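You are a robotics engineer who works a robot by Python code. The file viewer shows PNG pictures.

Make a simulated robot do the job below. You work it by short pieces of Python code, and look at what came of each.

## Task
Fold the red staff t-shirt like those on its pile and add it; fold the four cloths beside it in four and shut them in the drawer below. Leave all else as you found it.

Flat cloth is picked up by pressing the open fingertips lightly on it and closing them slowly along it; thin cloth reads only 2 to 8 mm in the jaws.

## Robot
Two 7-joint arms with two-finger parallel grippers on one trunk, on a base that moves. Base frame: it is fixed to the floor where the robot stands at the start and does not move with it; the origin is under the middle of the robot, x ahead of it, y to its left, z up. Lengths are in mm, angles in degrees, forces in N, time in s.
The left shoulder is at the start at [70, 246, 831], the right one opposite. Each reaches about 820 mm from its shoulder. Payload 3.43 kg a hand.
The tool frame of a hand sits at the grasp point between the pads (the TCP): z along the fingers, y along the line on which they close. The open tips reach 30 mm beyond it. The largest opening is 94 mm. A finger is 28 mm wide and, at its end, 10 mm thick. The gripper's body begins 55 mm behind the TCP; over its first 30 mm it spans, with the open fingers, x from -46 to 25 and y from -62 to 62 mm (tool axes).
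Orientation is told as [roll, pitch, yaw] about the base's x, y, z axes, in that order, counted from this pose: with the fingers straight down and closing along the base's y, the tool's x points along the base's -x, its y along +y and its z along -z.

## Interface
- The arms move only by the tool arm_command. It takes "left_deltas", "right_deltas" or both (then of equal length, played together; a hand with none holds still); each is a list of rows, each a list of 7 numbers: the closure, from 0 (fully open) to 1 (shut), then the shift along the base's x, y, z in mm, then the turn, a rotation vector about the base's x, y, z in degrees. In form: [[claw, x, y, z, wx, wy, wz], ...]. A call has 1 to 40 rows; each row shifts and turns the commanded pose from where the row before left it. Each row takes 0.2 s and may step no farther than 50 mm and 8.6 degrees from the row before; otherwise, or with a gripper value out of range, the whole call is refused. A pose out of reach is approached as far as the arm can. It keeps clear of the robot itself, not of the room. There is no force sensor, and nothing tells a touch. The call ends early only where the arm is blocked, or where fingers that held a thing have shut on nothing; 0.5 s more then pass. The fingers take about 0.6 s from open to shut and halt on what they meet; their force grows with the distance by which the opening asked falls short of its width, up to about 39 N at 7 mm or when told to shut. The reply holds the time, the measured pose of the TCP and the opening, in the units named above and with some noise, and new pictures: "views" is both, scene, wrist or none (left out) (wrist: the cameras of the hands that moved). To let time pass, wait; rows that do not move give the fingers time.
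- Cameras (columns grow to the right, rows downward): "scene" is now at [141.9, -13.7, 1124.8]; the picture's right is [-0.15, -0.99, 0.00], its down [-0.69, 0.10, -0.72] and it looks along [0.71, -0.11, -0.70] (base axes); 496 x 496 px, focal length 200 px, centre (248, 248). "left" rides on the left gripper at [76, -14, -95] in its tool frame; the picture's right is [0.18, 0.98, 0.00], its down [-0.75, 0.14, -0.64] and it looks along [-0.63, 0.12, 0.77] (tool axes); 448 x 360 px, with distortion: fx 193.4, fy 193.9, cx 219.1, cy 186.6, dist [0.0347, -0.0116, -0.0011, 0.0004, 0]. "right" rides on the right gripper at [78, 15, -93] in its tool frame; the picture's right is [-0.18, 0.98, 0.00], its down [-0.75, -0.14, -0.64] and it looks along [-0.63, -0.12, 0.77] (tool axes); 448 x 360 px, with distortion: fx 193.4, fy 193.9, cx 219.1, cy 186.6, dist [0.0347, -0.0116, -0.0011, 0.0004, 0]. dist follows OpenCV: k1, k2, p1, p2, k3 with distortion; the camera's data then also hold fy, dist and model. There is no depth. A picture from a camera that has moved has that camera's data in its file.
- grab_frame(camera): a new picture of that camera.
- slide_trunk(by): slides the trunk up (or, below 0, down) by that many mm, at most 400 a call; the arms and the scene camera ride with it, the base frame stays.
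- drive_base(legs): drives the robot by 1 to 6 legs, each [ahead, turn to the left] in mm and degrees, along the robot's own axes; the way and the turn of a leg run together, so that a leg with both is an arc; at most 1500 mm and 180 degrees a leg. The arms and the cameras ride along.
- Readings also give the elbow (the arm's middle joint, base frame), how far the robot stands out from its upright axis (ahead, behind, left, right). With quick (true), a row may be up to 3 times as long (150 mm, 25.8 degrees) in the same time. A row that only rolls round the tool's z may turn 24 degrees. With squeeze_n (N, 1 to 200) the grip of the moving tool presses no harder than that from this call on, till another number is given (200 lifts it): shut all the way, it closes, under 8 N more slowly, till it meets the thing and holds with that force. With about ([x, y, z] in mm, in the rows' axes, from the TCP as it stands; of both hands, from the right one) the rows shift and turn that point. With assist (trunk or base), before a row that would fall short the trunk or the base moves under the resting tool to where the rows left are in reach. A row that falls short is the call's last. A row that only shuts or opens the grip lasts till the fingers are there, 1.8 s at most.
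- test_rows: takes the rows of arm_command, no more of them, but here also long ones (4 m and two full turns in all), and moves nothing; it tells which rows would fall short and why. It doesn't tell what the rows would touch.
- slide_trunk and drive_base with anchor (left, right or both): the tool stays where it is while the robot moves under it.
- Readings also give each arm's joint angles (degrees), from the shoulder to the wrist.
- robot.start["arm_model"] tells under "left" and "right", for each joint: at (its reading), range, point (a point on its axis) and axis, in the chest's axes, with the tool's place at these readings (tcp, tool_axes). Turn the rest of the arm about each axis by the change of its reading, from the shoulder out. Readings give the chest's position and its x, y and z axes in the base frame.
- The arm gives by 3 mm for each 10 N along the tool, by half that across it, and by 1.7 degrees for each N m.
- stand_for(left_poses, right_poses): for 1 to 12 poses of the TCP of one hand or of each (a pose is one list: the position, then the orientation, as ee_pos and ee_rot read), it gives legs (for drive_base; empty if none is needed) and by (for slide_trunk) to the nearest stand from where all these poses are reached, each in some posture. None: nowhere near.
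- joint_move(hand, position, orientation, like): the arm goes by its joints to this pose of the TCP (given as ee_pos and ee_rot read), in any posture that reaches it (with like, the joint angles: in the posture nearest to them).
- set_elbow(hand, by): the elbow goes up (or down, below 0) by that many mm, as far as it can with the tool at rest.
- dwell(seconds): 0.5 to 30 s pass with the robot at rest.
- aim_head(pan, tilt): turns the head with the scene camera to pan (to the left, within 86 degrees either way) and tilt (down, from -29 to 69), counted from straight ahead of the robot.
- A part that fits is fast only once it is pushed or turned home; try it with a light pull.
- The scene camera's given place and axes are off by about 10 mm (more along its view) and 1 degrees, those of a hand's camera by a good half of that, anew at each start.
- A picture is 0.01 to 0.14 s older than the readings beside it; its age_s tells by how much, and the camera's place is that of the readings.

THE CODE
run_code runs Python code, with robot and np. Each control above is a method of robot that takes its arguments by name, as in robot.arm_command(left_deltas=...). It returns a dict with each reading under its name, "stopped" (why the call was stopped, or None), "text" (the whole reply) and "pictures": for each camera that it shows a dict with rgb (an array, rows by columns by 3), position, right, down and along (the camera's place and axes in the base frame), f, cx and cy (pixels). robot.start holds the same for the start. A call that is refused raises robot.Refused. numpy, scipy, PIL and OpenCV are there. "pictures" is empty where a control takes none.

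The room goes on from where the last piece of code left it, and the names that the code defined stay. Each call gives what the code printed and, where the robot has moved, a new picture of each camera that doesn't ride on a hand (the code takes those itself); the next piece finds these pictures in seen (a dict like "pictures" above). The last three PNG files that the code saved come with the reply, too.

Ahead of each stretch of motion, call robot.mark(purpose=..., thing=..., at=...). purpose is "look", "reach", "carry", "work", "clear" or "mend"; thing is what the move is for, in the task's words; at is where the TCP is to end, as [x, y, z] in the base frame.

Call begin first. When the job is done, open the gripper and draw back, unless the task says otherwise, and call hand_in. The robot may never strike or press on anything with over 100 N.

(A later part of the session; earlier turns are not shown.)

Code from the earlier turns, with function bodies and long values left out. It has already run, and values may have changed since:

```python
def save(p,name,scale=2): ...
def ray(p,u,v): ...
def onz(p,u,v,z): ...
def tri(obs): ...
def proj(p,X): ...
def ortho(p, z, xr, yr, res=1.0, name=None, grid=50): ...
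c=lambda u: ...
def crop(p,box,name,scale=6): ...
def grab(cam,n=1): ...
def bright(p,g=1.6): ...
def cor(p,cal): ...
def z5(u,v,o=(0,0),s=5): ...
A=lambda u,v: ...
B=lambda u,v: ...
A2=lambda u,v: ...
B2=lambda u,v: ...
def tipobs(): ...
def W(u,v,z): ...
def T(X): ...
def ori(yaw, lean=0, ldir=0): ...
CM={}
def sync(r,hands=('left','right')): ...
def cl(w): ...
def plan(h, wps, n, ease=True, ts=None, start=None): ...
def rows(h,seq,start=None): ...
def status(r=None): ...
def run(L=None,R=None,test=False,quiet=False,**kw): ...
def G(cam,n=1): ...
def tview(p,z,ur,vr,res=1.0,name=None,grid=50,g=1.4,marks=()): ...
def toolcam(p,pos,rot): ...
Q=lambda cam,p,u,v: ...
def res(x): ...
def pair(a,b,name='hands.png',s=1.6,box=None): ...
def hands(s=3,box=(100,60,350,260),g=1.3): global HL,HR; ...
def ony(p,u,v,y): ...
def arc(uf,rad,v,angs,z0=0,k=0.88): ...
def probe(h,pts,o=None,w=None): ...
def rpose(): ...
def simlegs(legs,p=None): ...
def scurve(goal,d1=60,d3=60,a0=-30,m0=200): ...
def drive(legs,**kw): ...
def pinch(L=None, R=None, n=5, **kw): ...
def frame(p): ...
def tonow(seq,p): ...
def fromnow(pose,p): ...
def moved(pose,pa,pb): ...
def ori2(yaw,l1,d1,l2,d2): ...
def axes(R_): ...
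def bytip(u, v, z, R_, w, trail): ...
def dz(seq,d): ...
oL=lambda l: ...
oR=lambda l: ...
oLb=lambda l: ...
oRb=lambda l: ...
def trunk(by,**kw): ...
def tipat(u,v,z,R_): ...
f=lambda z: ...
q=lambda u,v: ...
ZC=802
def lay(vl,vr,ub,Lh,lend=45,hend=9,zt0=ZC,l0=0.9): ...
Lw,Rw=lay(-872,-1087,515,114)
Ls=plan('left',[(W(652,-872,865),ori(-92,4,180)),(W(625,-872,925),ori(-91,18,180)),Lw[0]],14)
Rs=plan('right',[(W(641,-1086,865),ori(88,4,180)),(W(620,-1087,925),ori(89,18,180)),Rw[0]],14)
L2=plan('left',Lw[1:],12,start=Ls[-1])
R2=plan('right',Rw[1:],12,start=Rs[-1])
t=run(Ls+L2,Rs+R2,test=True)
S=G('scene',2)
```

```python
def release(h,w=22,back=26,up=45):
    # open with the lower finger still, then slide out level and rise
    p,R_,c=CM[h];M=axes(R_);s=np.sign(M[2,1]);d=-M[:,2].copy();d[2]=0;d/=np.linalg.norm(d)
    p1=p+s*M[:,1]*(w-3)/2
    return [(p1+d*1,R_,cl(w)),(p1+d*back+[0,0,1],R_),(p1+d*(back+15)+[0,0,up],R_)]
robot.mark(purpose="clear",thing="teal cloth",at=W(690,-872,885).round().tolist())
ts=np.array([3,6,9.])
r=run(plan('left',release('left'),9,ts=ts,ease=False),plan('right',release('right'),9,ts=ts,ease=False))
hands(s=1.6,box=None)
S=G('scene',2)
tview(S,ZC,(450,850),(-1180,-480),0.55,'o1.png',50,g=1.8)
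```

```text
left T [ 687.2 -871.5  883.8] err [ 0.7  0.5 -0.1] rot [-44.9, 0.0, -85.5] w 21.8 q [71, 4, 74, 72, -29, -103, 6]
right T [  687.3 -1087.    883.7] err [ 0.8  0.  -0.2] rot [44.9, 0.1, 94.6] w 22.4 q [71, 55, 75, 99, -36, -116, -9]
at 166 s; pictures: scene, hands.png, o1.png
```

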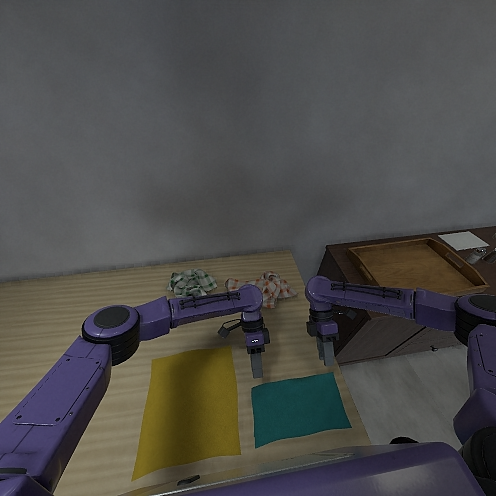

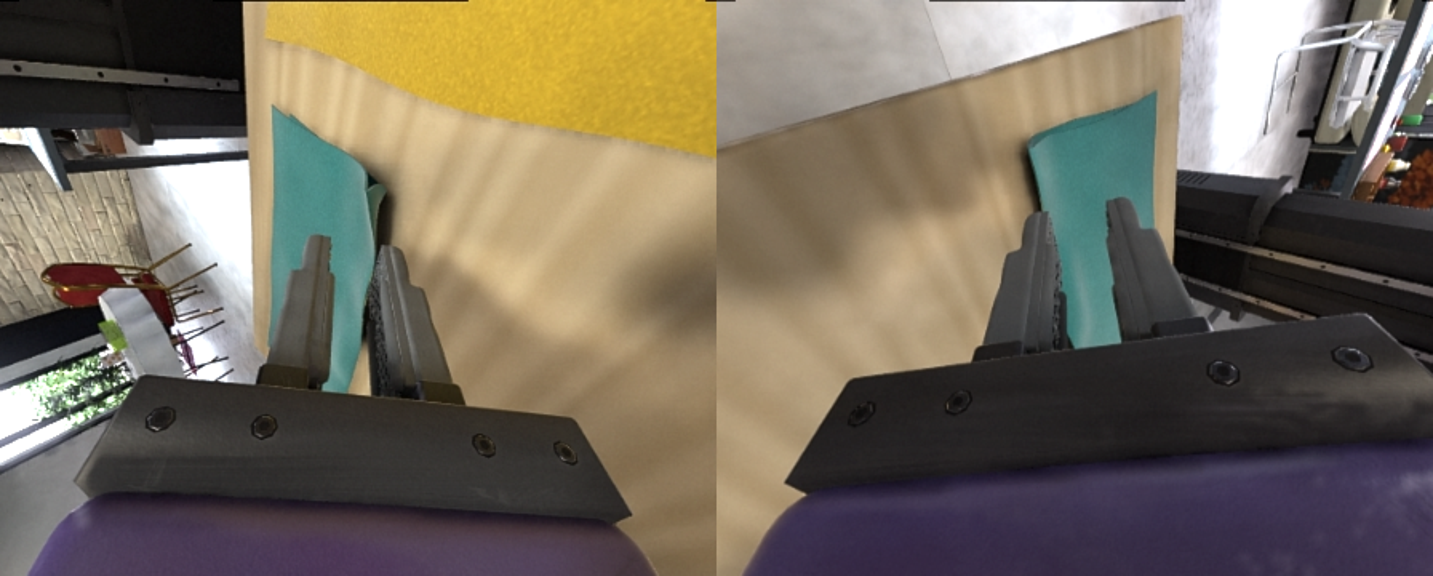

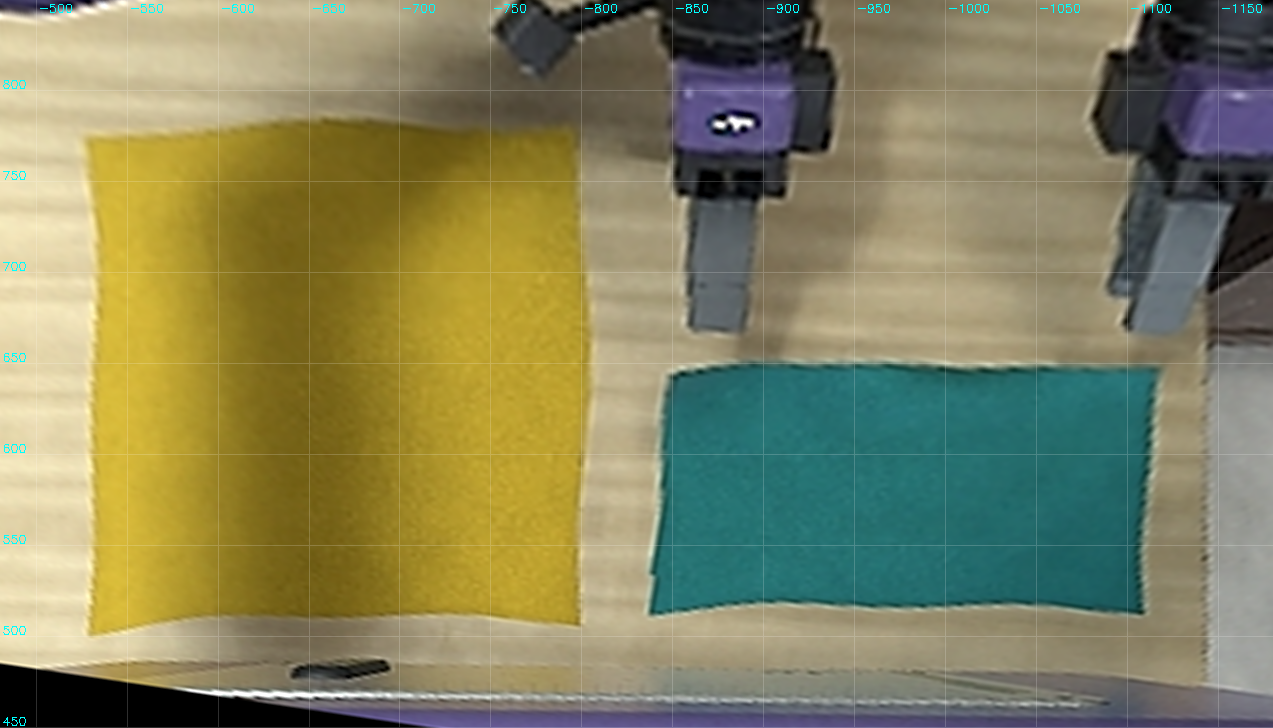

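```python
HL=G('left',3);HR=G('right',3)
crop(bright(HL,1.3),(150,50,270,170),'c1.png',8)
crop(bright(HR,1.3),(180,45,300,165),'c2.png',8)
```

```text
at 166 s; pictures: c1.png, c2.png
```

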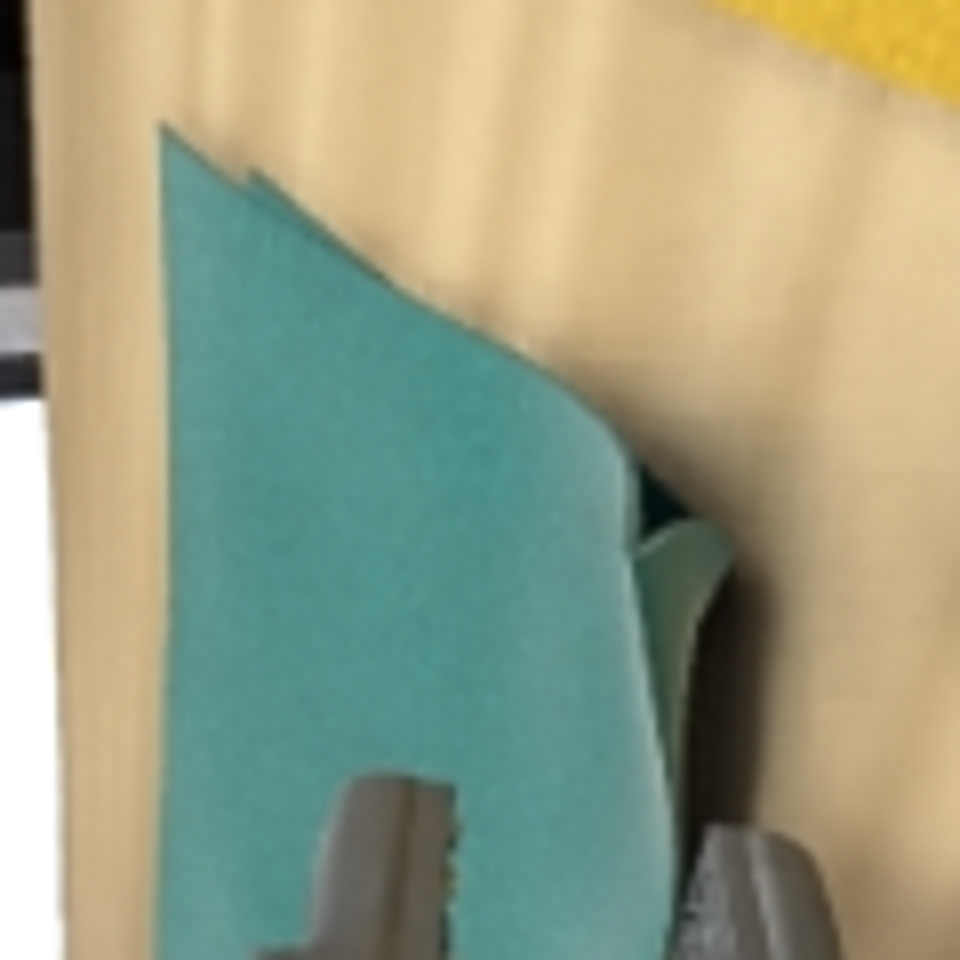

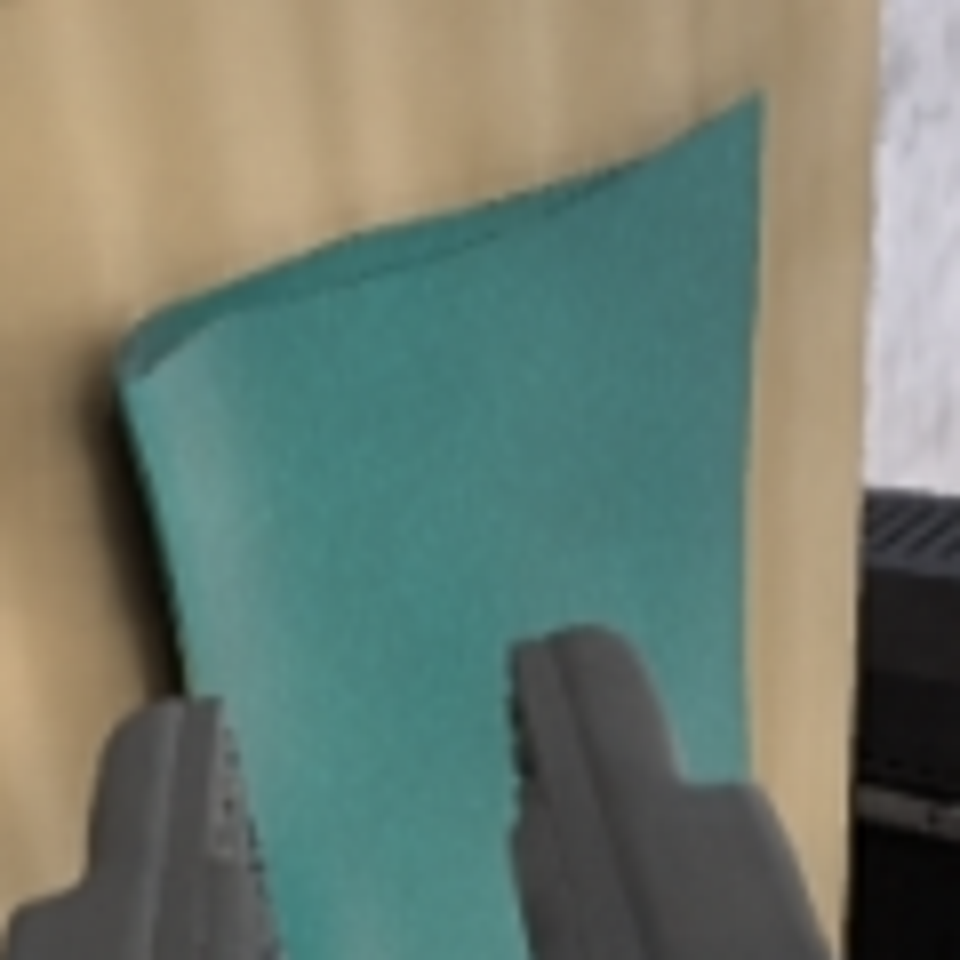

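```python
robot.mark(purpose="reach",thing="yellow cloth",at=W(634,-558,830).round().tolist())
ya=1.2
Ls=plan('left',[(W(655,-620,890),ori(-90,8,180),cl(50)),(W(634,-558,838),ori(-90+ya))],14)
Rs=plan('right',[(W(660,-845,890),ori(90,8,180),cl(50)),(W(639.5,-778,838),ori(90+ya))],14)
Ls+=plan('left',[(W(634,-558,829),)],2,start=Ls[-1]);Rs+=plan('right',[(W(639.5,-778,829.0),)],2,start=Rs[-1])
t=run(Ls,Rs,test=True)
if 'every row' in t['text']:
    r=run(Ls,Rs)
    r=pinch((0,0.5),(0,-0.5),n=10)
    hands()
```

```text
every row is in reach
left T [ 634.1 -558.   831.6] err [0.1 0.  2.6] rot [0.0, -0.1, -84.5] w 49.6 q [71, 76, 58, 133, -112, -70, 2]
right T [ 640.4 -777.6  831.4] err [0.9 0.4 2.4] rot [0.0, 0.2, 95.6] w 48.3 q [64, 11, 71, 106, -95, -91, 39]
STOPPED stopped in row 10 (left hand): the held thing left the tool; the commanded pose is now the measured one 3.2840359091691846
clock: 175.0
left_ee_pos: [676.7, -506.3, 831.9]
left_ee_rot: [0.2, 0.1, -84.0]
left_width: 3.5
left_joint angles: [71.5, 75.7, 58.2, 133.7, -112.7, -71.0, 2.5]
left_elbow: [546.0, -258.0, 1205.0]
right_ee_pos: [699.7, -724.5, 831.8]
right_ee_rot: [-0.1, 0.0, 95.8]
right_width: 2.9
right_joint angles: [64.5, 11.0, 70.9, 106.5, -95.0, -90.9, 39.1]
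right_elbow: [774.0, -1038.0, 1117.0]
left joints allow a turn about the tool's z of: [250.0, -170.0]
right joints allow a turn about the tool's z of: [130.0, -210.0]
trunk travel left (down, up): [-831.0, 9.0]
robot x, y, heading: [425.8, -789.5, 4.3]
stands out: [400.0, 270.0, 590.0, 340.0]
chest position: [427.9, -788.1, 1250.2]
chest axes: [[0.9974, 0.0725, 0.0], [-0.0725, 0.9974, -0.0002], [0.0, 0.0002, 1.0]]
head pan, tilt: [-8.5, 44.2]
stopped in row 10 (left hand): the held thing left the tool; the commanded pose is now the measured one
left T [ 634.9 -557.8  831.9] err [ 0.9 -0.3  2.9] rot [0.2, 0.1, -84.0] w 3.5 q [72, 76, 58, 134, -113, -71, 2]
right T [ 640.7 -777.2  831.8] err [1.2 1.3 2.8] rot [-0.1, 0.0, 95.8] w 2.9 q [64, 11, 71, 106, -95, -91, 39]
Traceback (most recent call last):
  File "code58", line 10, in <module>
    r=pinch((0,0.5),(0,-0.5),n=10)
  File "code19", line 9, in pinch
    return run(**a,**kw)
  File "code8", line 66, in run
    print('STOPPED',r['stopped'],far);print(r['text']);status(r);sync(r,tuple(S));raise RuntimeError('stopped')
                                                                                  ^^^^^^^^^^^^^^^^^^^^^^^^^^^^^
RuntimeError: stopped
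at 175 s; pictures: scene
```

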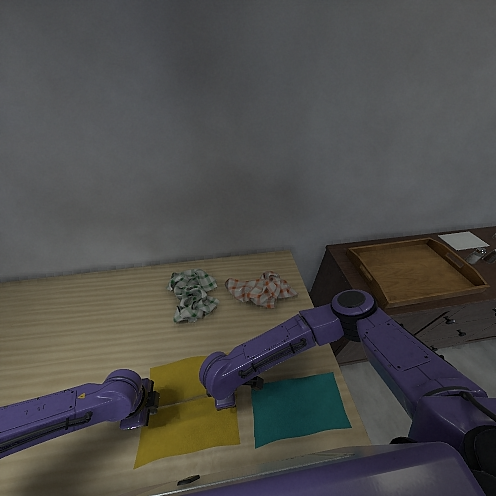

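```python
CM['left'][2]=CM['right'][2]=1.0
r=run([CM['left']],[CM['right']])
hands()
```

```text
left T [ 634.9 -557.8  831.7] err [ 0.   0.  -0.2] rot [0.2, 0.2, -84.0] w 2.6 q [72, 76, 58, 134, -113, -71, 2]
right T [ 640.6 -777.3  831.7] err [-0.1 -0.1 -0.1] rot [-0.1, 0.0, 95.8] w 2.6 q [64, 11, 71, 106, -95, -91, 39]
at 176 s; pictures: scene, hands.png
```

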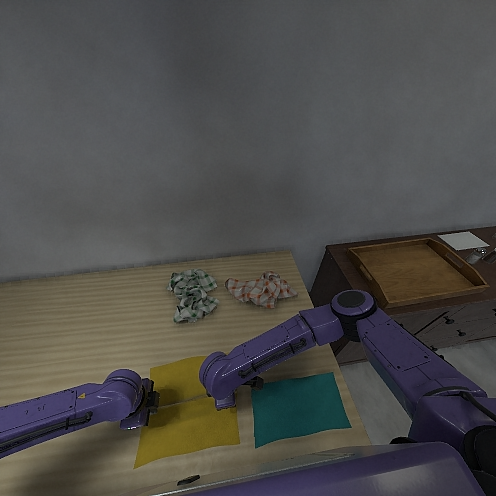

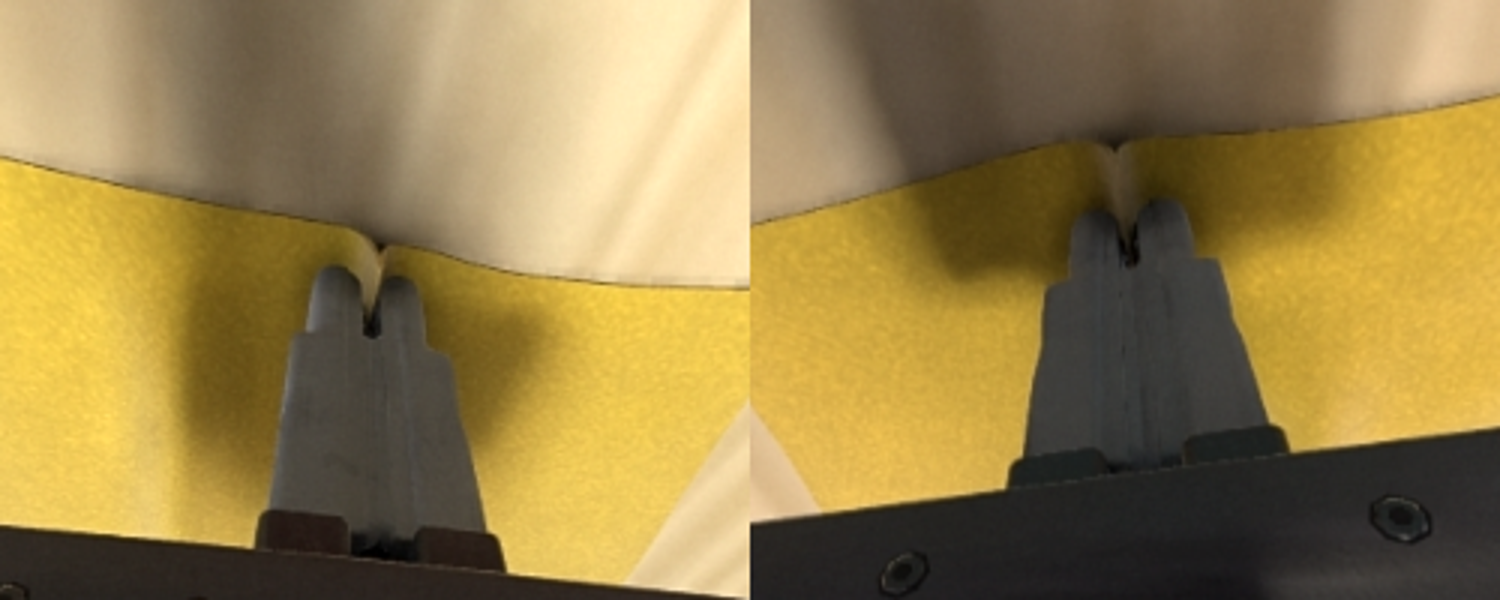

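```python
robot.mark(purpose="work",thing="yellow cloth: fold in half",at=W(648,-558,835).round().tolist())
Lw,Rw=lay(-558,-777.5,512,113,hend=8)
Ls=plan('left',[(W(636,-558,865),ori(-89,4,180)),(W(618,-558,925),ori(-90,18,180)),Lw[0]],13)
Rs=plan('right',[(W(640,-777.5,865),ori(91,4,180)),(W(620,-777.5,925),ori(90,18,180)),Rw[0]],13)
L2=plan('left',Lw[1:],12,start=Ls[-1]);R2=plan('right',Rw[1:],12,start=Rs[-1])
t=run(Ls+L2,Rs+R2,test=True)
if 'every row' in t['text']:
    r=run(Ls+L2,Rs+R2)
    robot.mark(purpose="clear",thing="yellow cloth",at=W(685,-558,885).round().tolist())
    ts=np.array([3,6,9.])
    r=run(plan('left',release('left'),9,ts=ts,ease=False),plan('right',release('right'),9,ts=ts,ease=False))
    hands(s=1.6,box=None)
    S=G('scene',2)
    tview(S,ZC,(450,850),(-1180,-480),0.55,'o1.png',50,g=1.8)
```

```text
every row is in reach
left T [ 648.3 -557.9  831.8] err [0.1 0.1 0.6] rot [-45.0, 0.1, -85.6] w 2.6 q [73, 53, 62, 100, -44, -99, -18]
right T [ 647.5 -776.8  830.4] err [-0.7  0.7 -0.8] rot [44.7, -0.2, 94.7] w 2.6 q [57, 6, 82, 74, -44, -105, 9]
left T [ 681.8 -558.1  882.3] err [-0.7 -0.1 -0.6] rot [-44.9, 0.1, -85.6] w 22.1 q [80, 54, 63, 100, -36, -108, -14]
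right T [ 681.9 -777.2  882.3] err [-0.6  0.3 -0.6] rot [44.8, -0.1, 94.7] w 21.8 q [64, 7, 83, 74, -35, -110, 12]
at 183 s; pictures: scene, hands.png, o1.png
```

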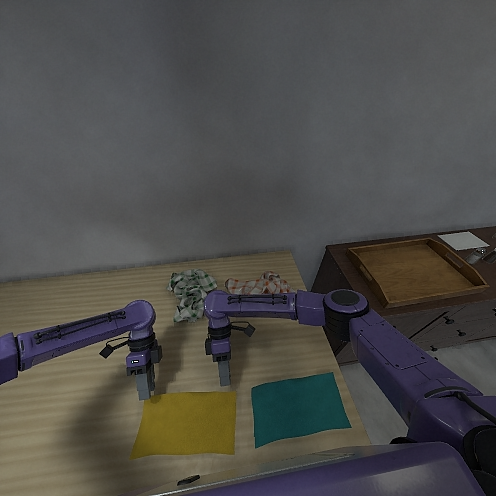

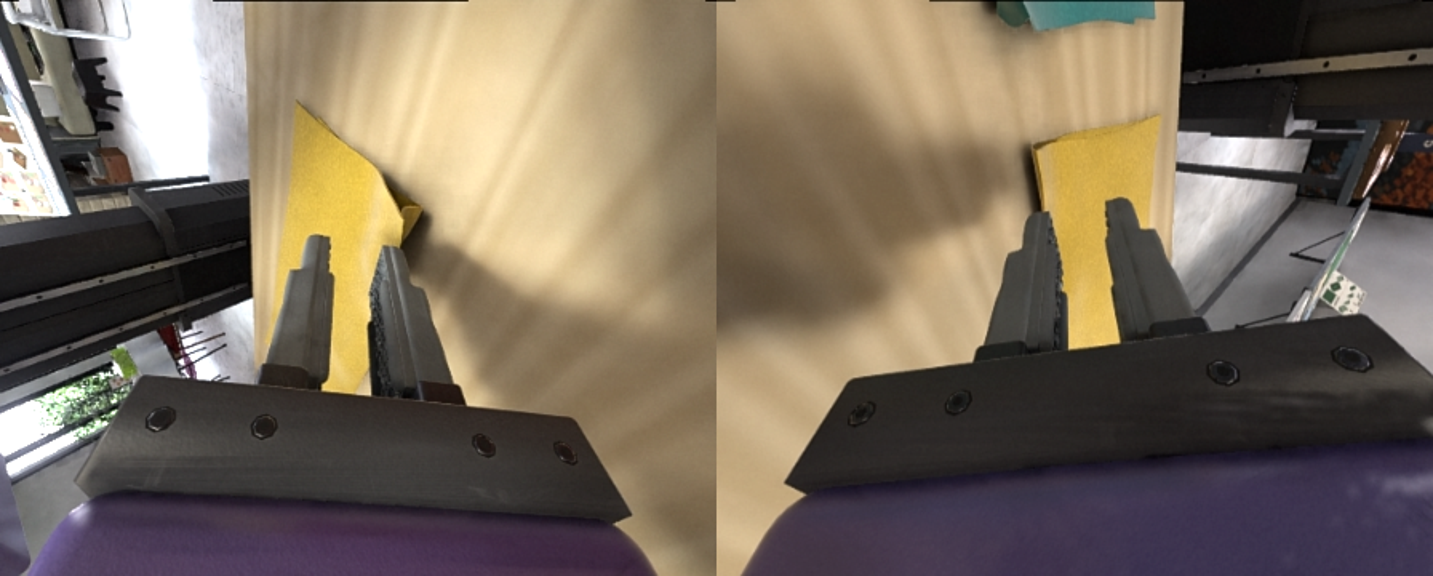

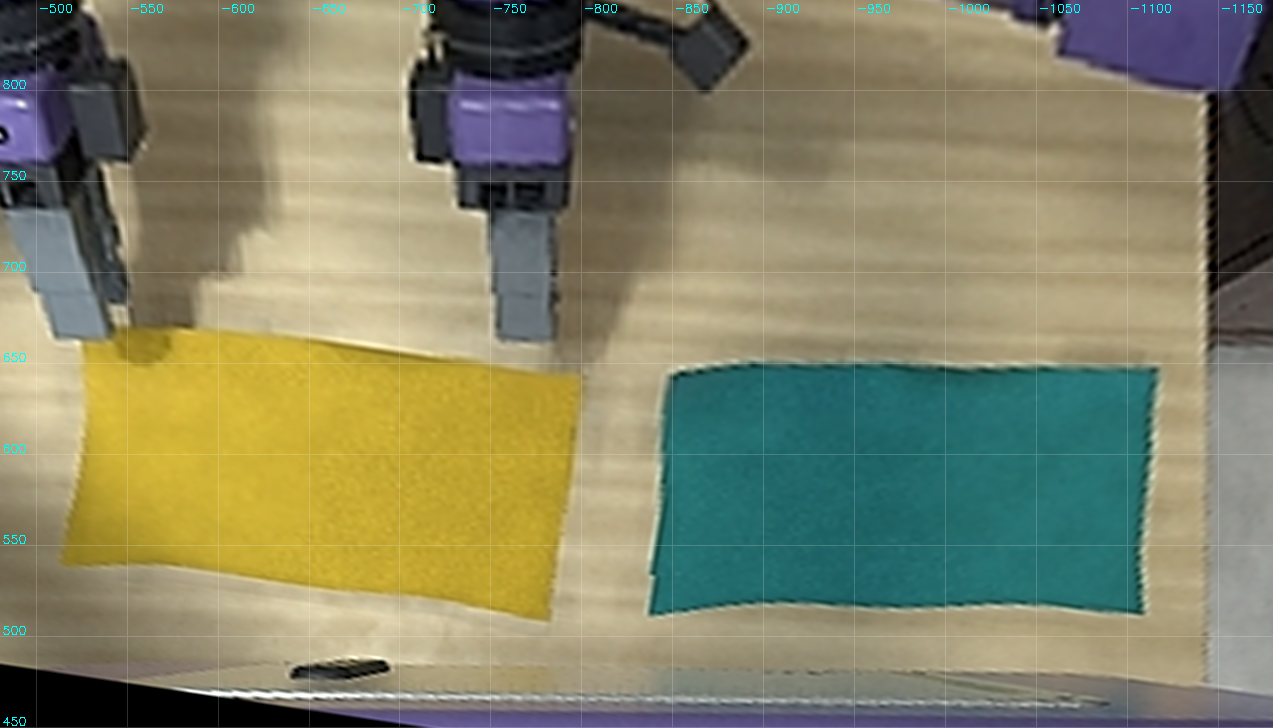

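```python
robot.mark(purpose="reach",thing="green checked cloth: a corner",at=W(1010,-600,990).round().tolist())
Ls=plan('left',[(W(760,-565,950),ori(-90,25,180)),(W(1015,-595,1000),ori(-90,4,0),cl(70))],16)
Rs=plan('right',[(W(760,-850,950),ori(90,25,180)),(W(985,-1030,1000),ori(90,0,0),cl(70))],16)
t=run(Ls,Rs,test=True)
if 'every row' in t['text']:
    r=run(Ls,Rs)
    HL=G('left',3);HR=G('right',3);V1={'left':HL,'right':HR}
    def flip(p,box,name,s,g=1.1):
        crop(bright(p,g),box,name,s)
    flip(HL,(60,0,400,240),'c1.png',4);flip(HR,(60,0,400,240),'c2.png',4)
```

```text
every row is in reach
left T [1014.9 -593.8  999.3] err [-0.1  1.2 -0.7] rot [3.9, 0.0, -85.6] w 71.0 q [89, 30, 80, 60, -60, -92, -32]
right T [  985.3 -1029.4   999.7] err [ 0.3  0.6 -0.3] rot [0.1, -0.2, 94.5] w 69.8 q [78, 31, 99, 66, -66, -108, -22]
at 187 s; pictures: scene, c1.png, c2.png
```

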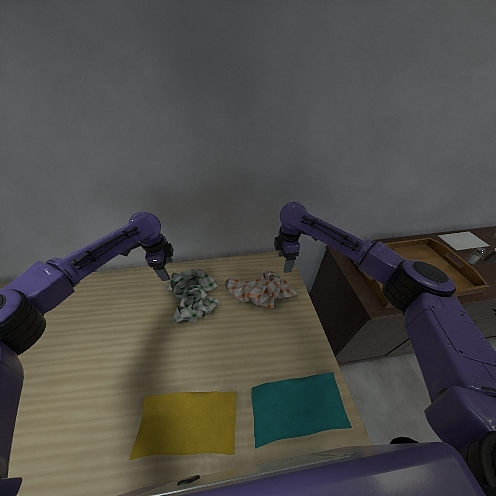

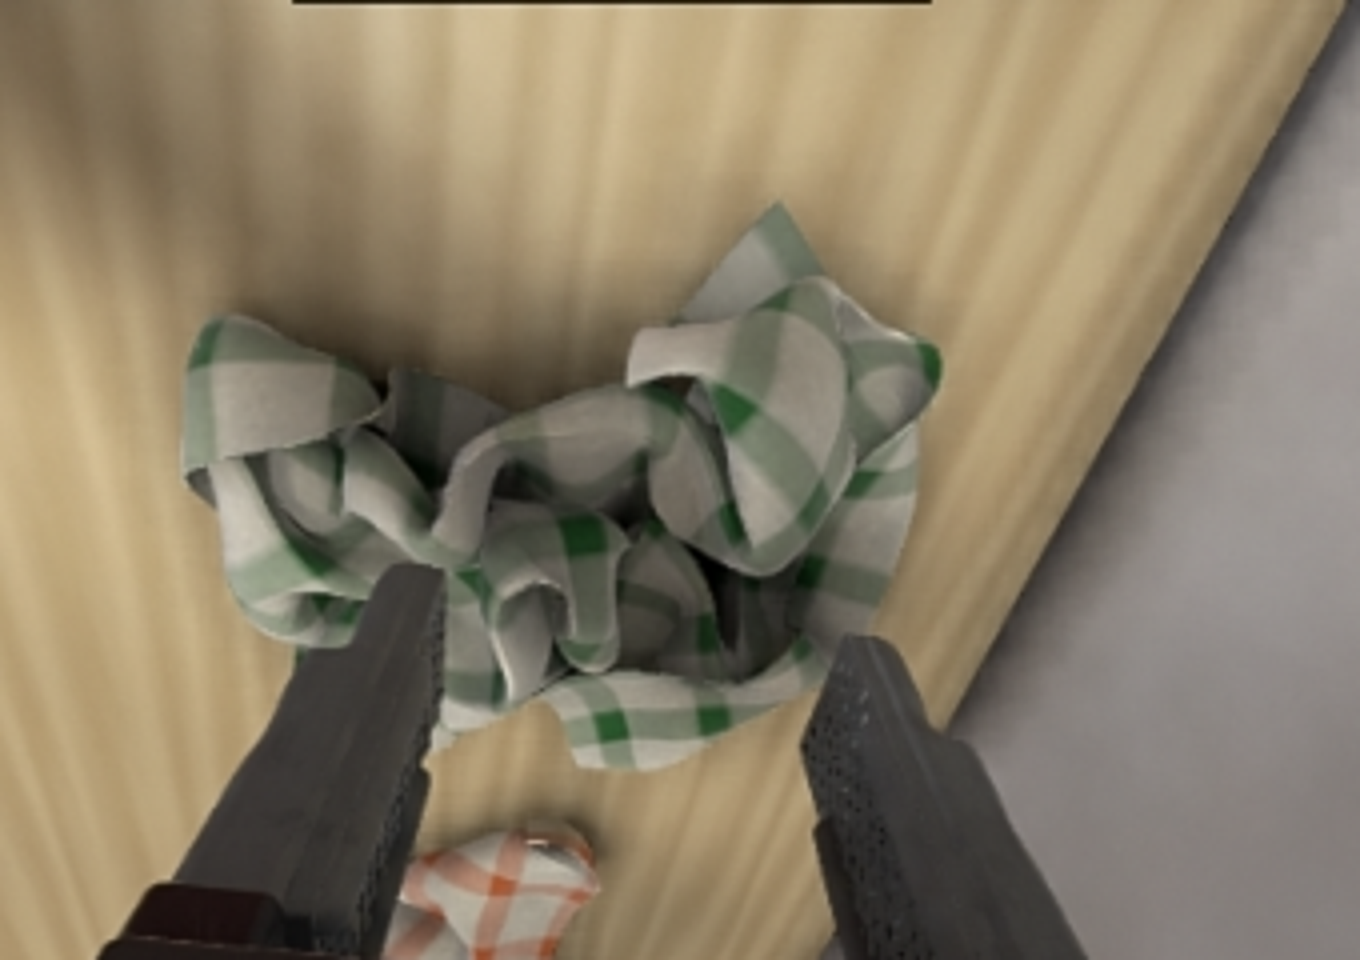

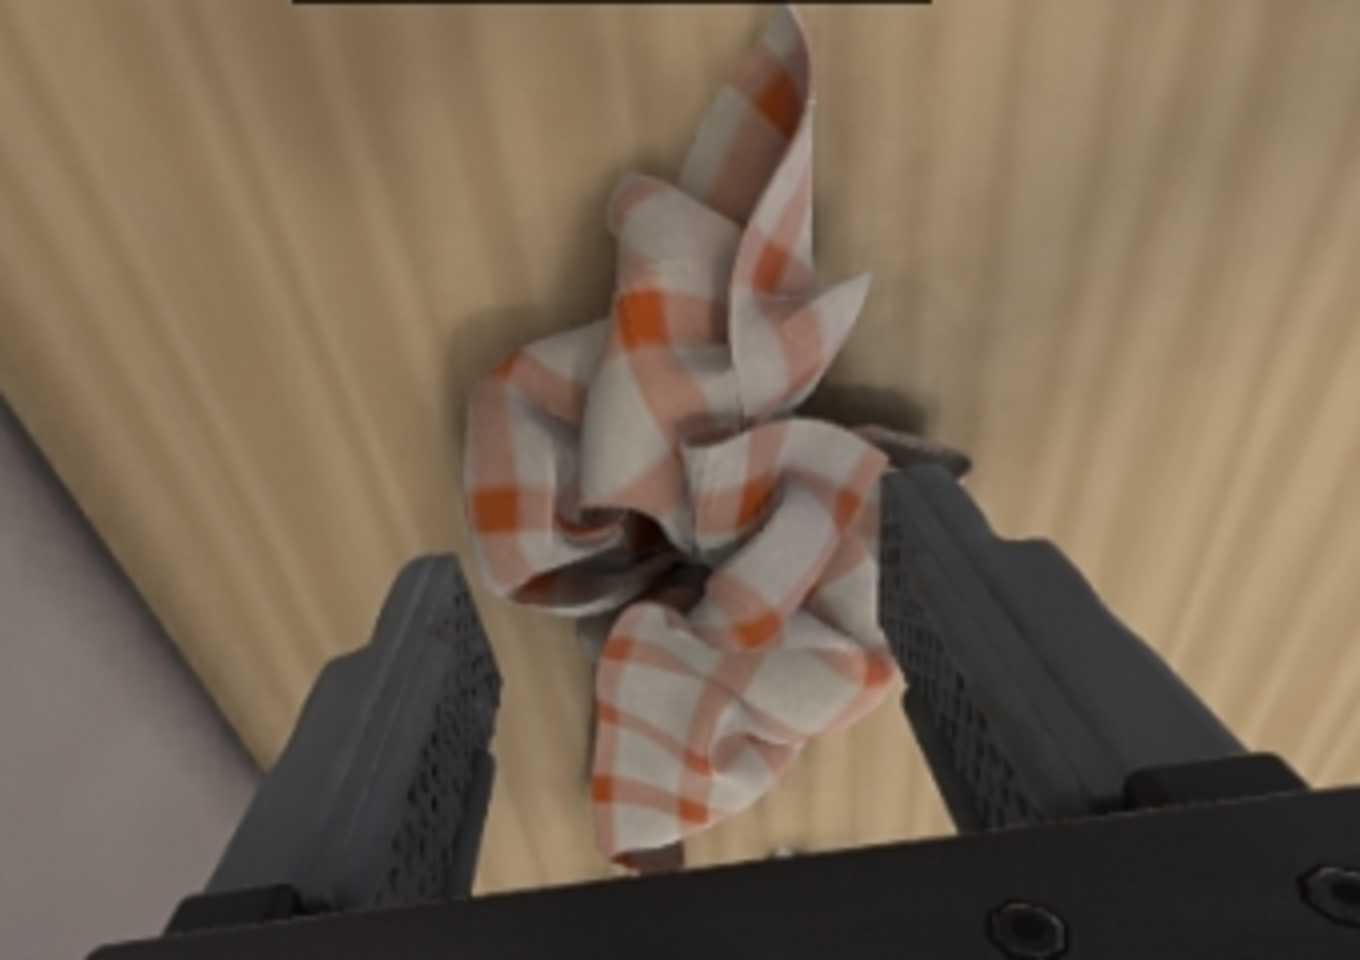

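```python
f4=lambda u,v:z5(u,v,(60,0),4)
print('green corner',T(onz(HL,*f4(778,203),ZC+2)).round(),T(onz(HL,*f4(680,318),ZC+2)).round(),T(onz(HL,*f4(824,275),ZC+2)).round())
S=G('scene',6);SC=S
crop(bright(S,1.7),(155,255,315,335),'c1.png',9)
tview(HL,ZC+15,(860,1200),(-820,-480),0.35,'o1.png',50,g=1.2)
tview(HR,ZC+20,(860,1120),(-1140,-780),0.35,'o2.png',50,g=1.2)
```

```text
green corner [1062. -531.  804.] [1038. -566.  804.] [1082. -547.  804.]
at 187 s; pictures: c1.png, o1.png, o2.png
```

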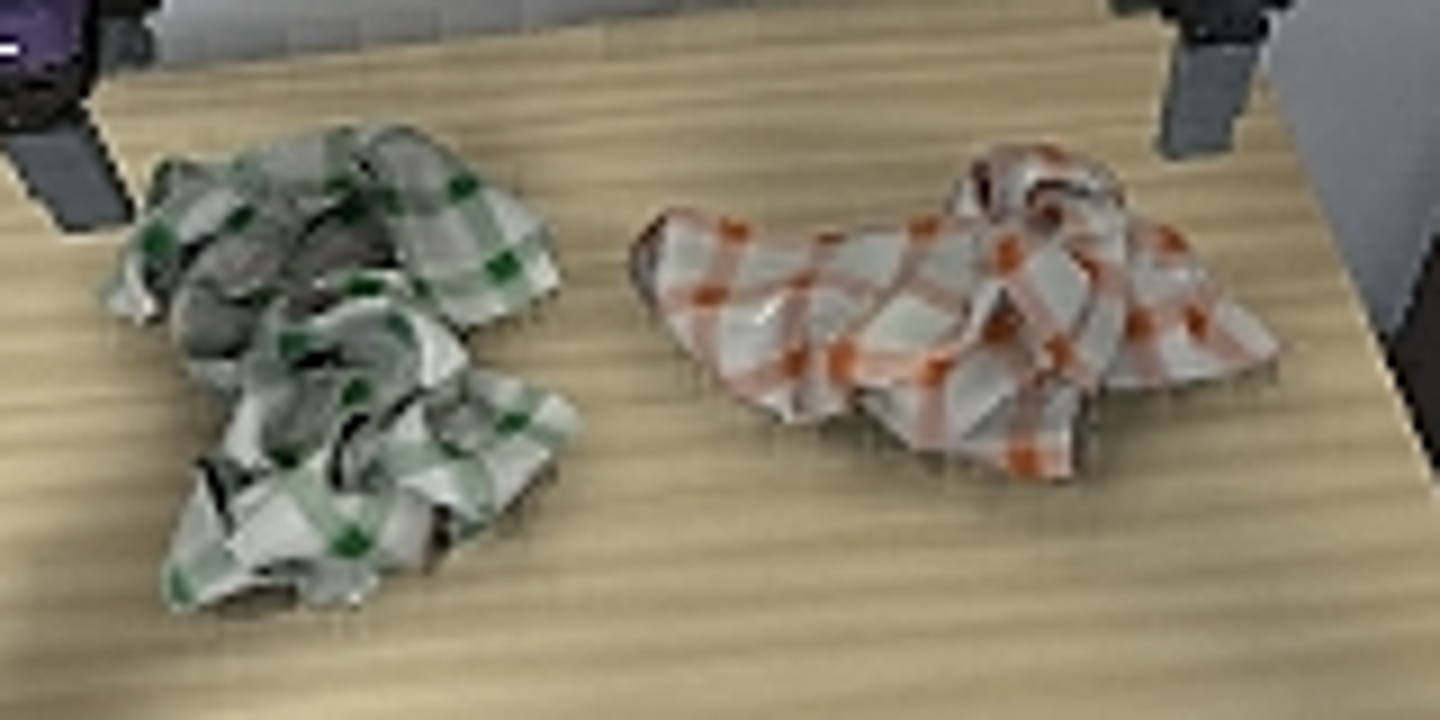

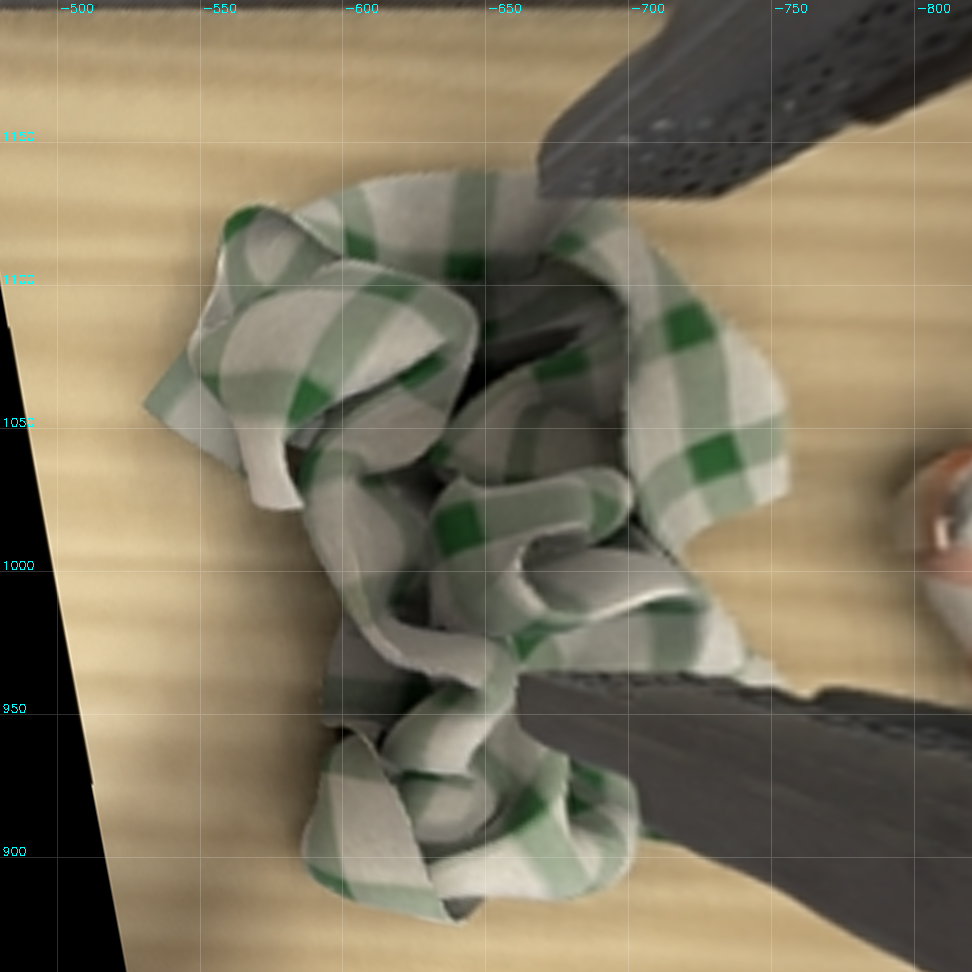

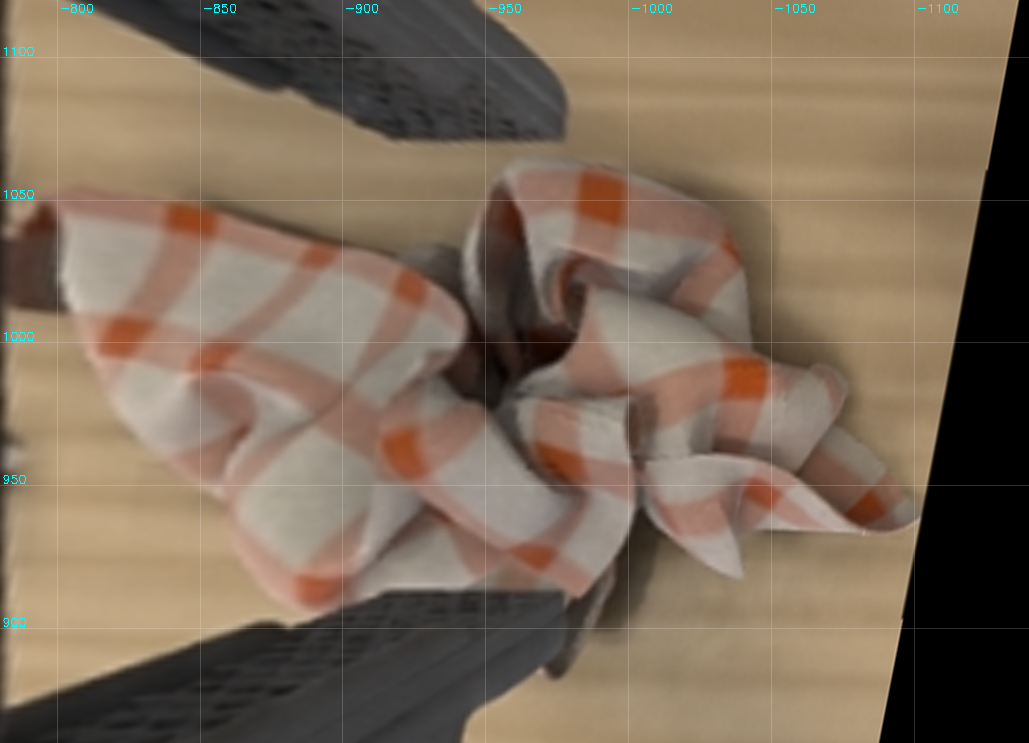

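```python
f9=lambda u,v:z5(u,v,(155,255),9)
for n,a,b in [('C',(580,767),(558,283)),('sq1',(610,724),(503,266)),('sq2',(712,718),(463,185)),('notch',(548,694),(468,328)),('edge',(690,752),(545,225)),('A',(778,203),(100,295))]:
    X,e=tri([(HL,)+f4(*a),(S,)+f9(*b)]);print(n,T(X).round(),e)
print('B',T(onz(S,*f9(580,420),ZC+5)).round(),T(onz(S,*f9(512,424),ZC+15)).round())
crop(bright(HL,1.3),(150,140,280,230),'c1.png',10)
```

```text
C [1029. -758.  815.] [0.1, 0.1]
sq1 [1041. -731.  816.] [1.8, 1.8]
sq2 [1084. -713.  828.] [2.4, 2.4]
notch [1009. -715.  817.] [0.4, 0.4]
edge [1081. -752.  800.] [3.8, 3.8]
A [1063. -533.  804.] [2.2, 2.2]
B [ 958. -764.  807.] [ 955. -734.  817.]
at 187 s; pictures: c1.png
```

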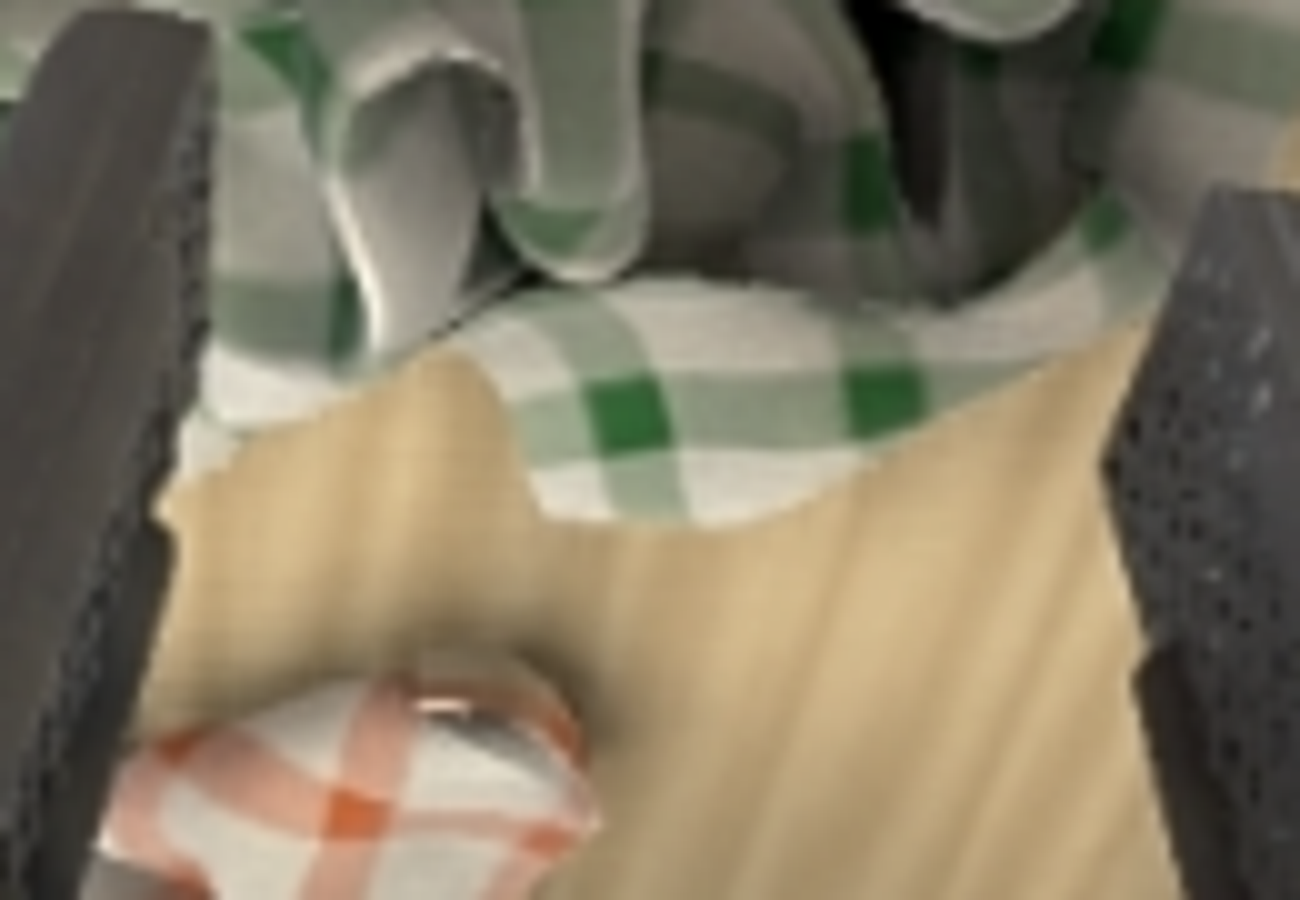

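```python
oC=ori(-4,17,-4)
def tipc(u,v,h,R_,zt0=ZC-1):
    # TCP for the finger's lowest tip corner at height h over the table, tip centre at (u,v)
    M=axes(R_);return W(u,v,zt0+h+11*abs(M[2,0]))-30*M[:,2]
robot.mark(purpose="reach",thing="green checked cloth: white corner",at=tipc(1043,-734,0,oC).round().tolist())
Ls=plan('left',[(tipc(1030,-725,110,oC),ori(-15,15,-4),cl(40)),(tipc(1043,-734,55,oC),oC)],14)
t=run(Ls,test=True)
if 'every row' in t['text']:
    r=run(Ls)
    HL=G('left',3);save(HL,'left.png',2.8)
    tview(HL,ZC+12,(880,1140),(-860,-600),0.28,'o1.png',50,g=1.2)
```

```text
every row is in reach
left T [1034.1 -732.8  886.8] err [-0.2  0.6 -1.1] rot [0.0, -16.9, 0.5] w 40.0 q [82, 10, 68, 49, -76, -62, 58]
right T [  985.2 -1029.7   999.6] err [ 0.2  0.3 -0.4] rot [0.1, -0.2, 94.5] w 69.8 q [78, 31, 99, 66, -66, -108, -22]
at 191 s; pictures: scene, left.png, o1.png
```

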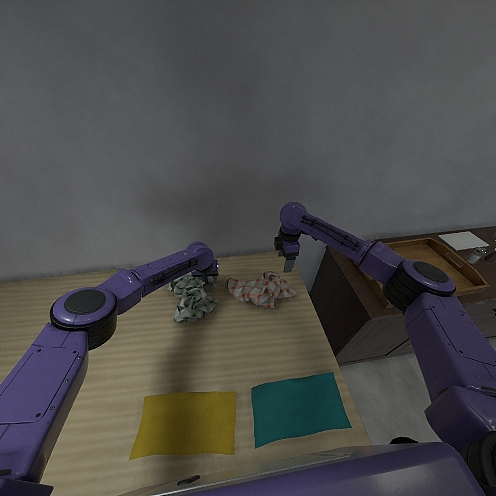

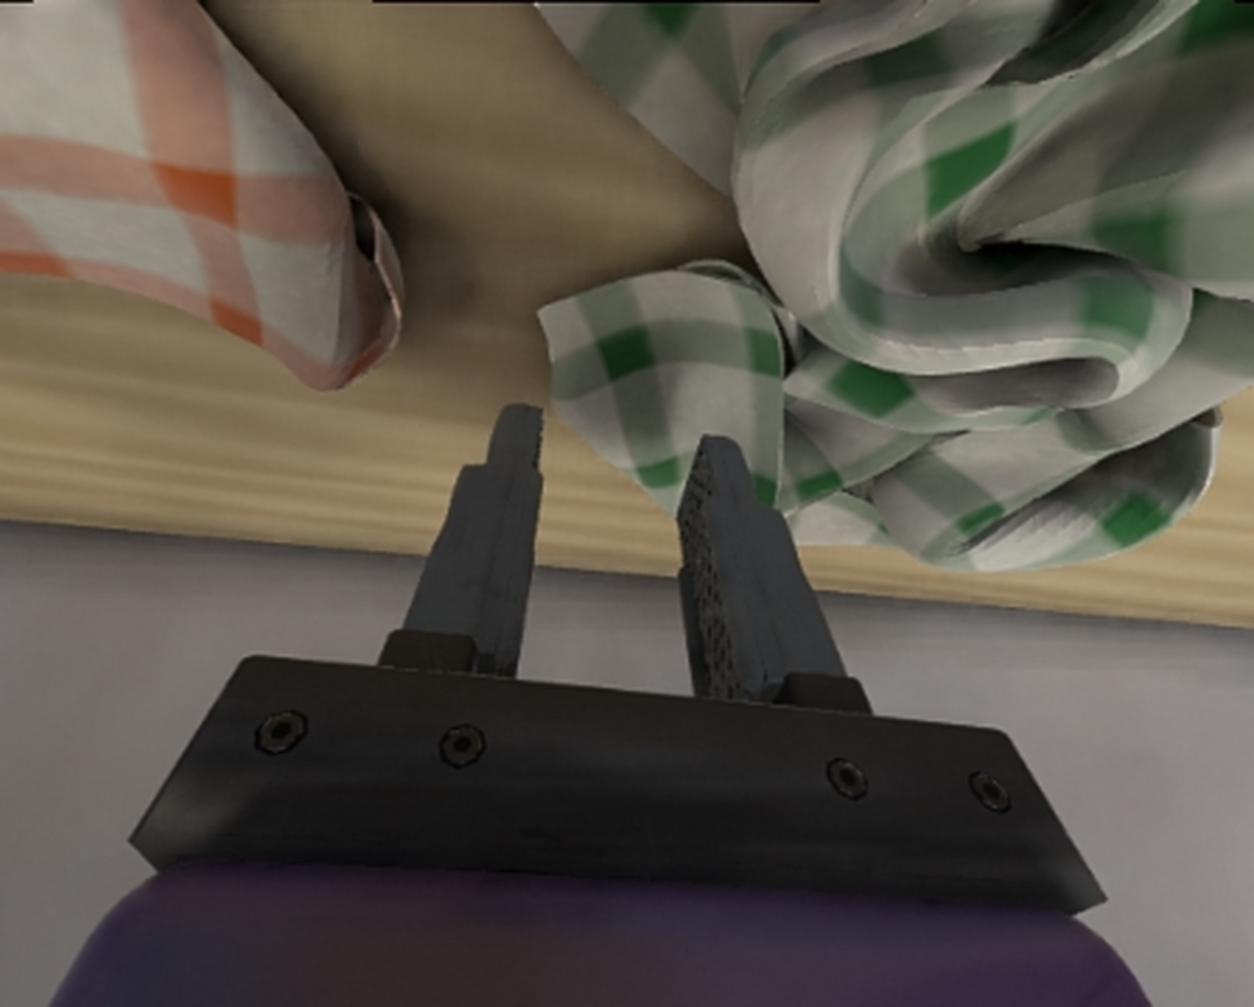

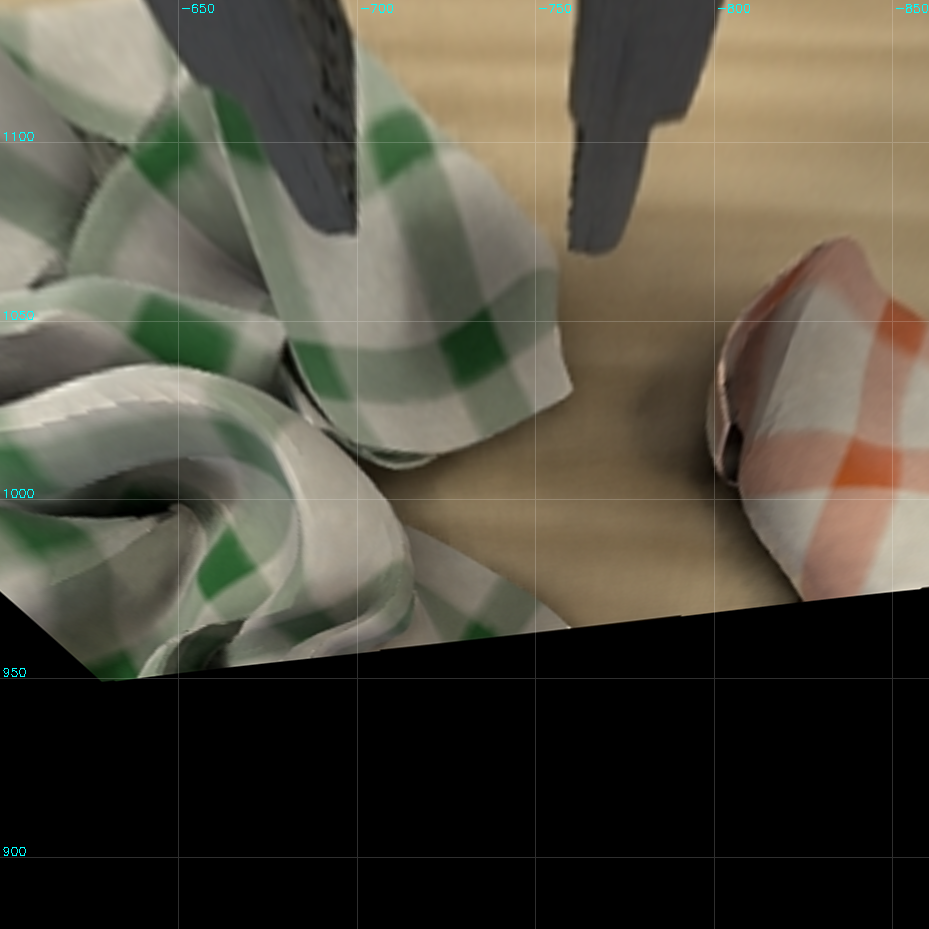

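```python
Ls=plan('left',[(tipc(1048,-737,22,oC),None,cl(32)),(tipc(1048,-737,-1.5,oC),)],7,ts=np.array([4,7.]),ease=False)
r=run(Ls)
HL=G('left');crop(bright(HL,1.2),(130,70,330,230),'c1.png',5)
def pinch(L=None,R=None,n=6,**kw):
    a={}
    for h,k,s in(('left','L',L),('right','R',R)):
        if s is not None:
            p=CM[h][0]+W(s[0],s[1],0)
            a[k]=plan(h,[(p,None,cl(8))],n,ease=False);a[k]+=[[p+np.array([0,0,.05]),a[k][-1][1],1.0]]*2
    try: return run(**a,**kw)
    except RuntimeError:
        for h,k in(('left','L'),('right','R')):
            if k in a: CM[h][2]=1.0
        return run(**{k:[CM[h]] for h,k in(('left','L'),('right','R')) if k in a})
r=pinch((0,10),None,n=6)
HL=G('left');crop(bright(HL,1.2),(130,70,330,230),'c2.png',5)
```

```text
left T [1039.6 -735.6  835. ] err [0.3 0.8 3.6] rot [0.2, -17.0, 0.4] w 32.0 q [73, 1, 67, 31, -74, -58, 48]
right T [  984.  -1029.7  1000.4] err [-1.   0.3  0.4] rot [0.0, -0.2, 94.5] w 69.8 q [78, 31, 99, 66, -66, -108, -22]
left T [1040.1 -727.4  835.2] err [ 0.9 -1.   3.7] rot [-0.1, -17.0, 0.5] w 2.2 q [74, 2, 67, 33, -73, -57, 48]
right T [  984.1 -1030.1  1000.2] err [-0.9 -0.1  0.2] rot [0.0, -0.2, 94.4] w 69.8 q [78, 31, 99, 66, -66, -108, -22]
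at 194 s; pictures: scene, c1.png, c2.png
```

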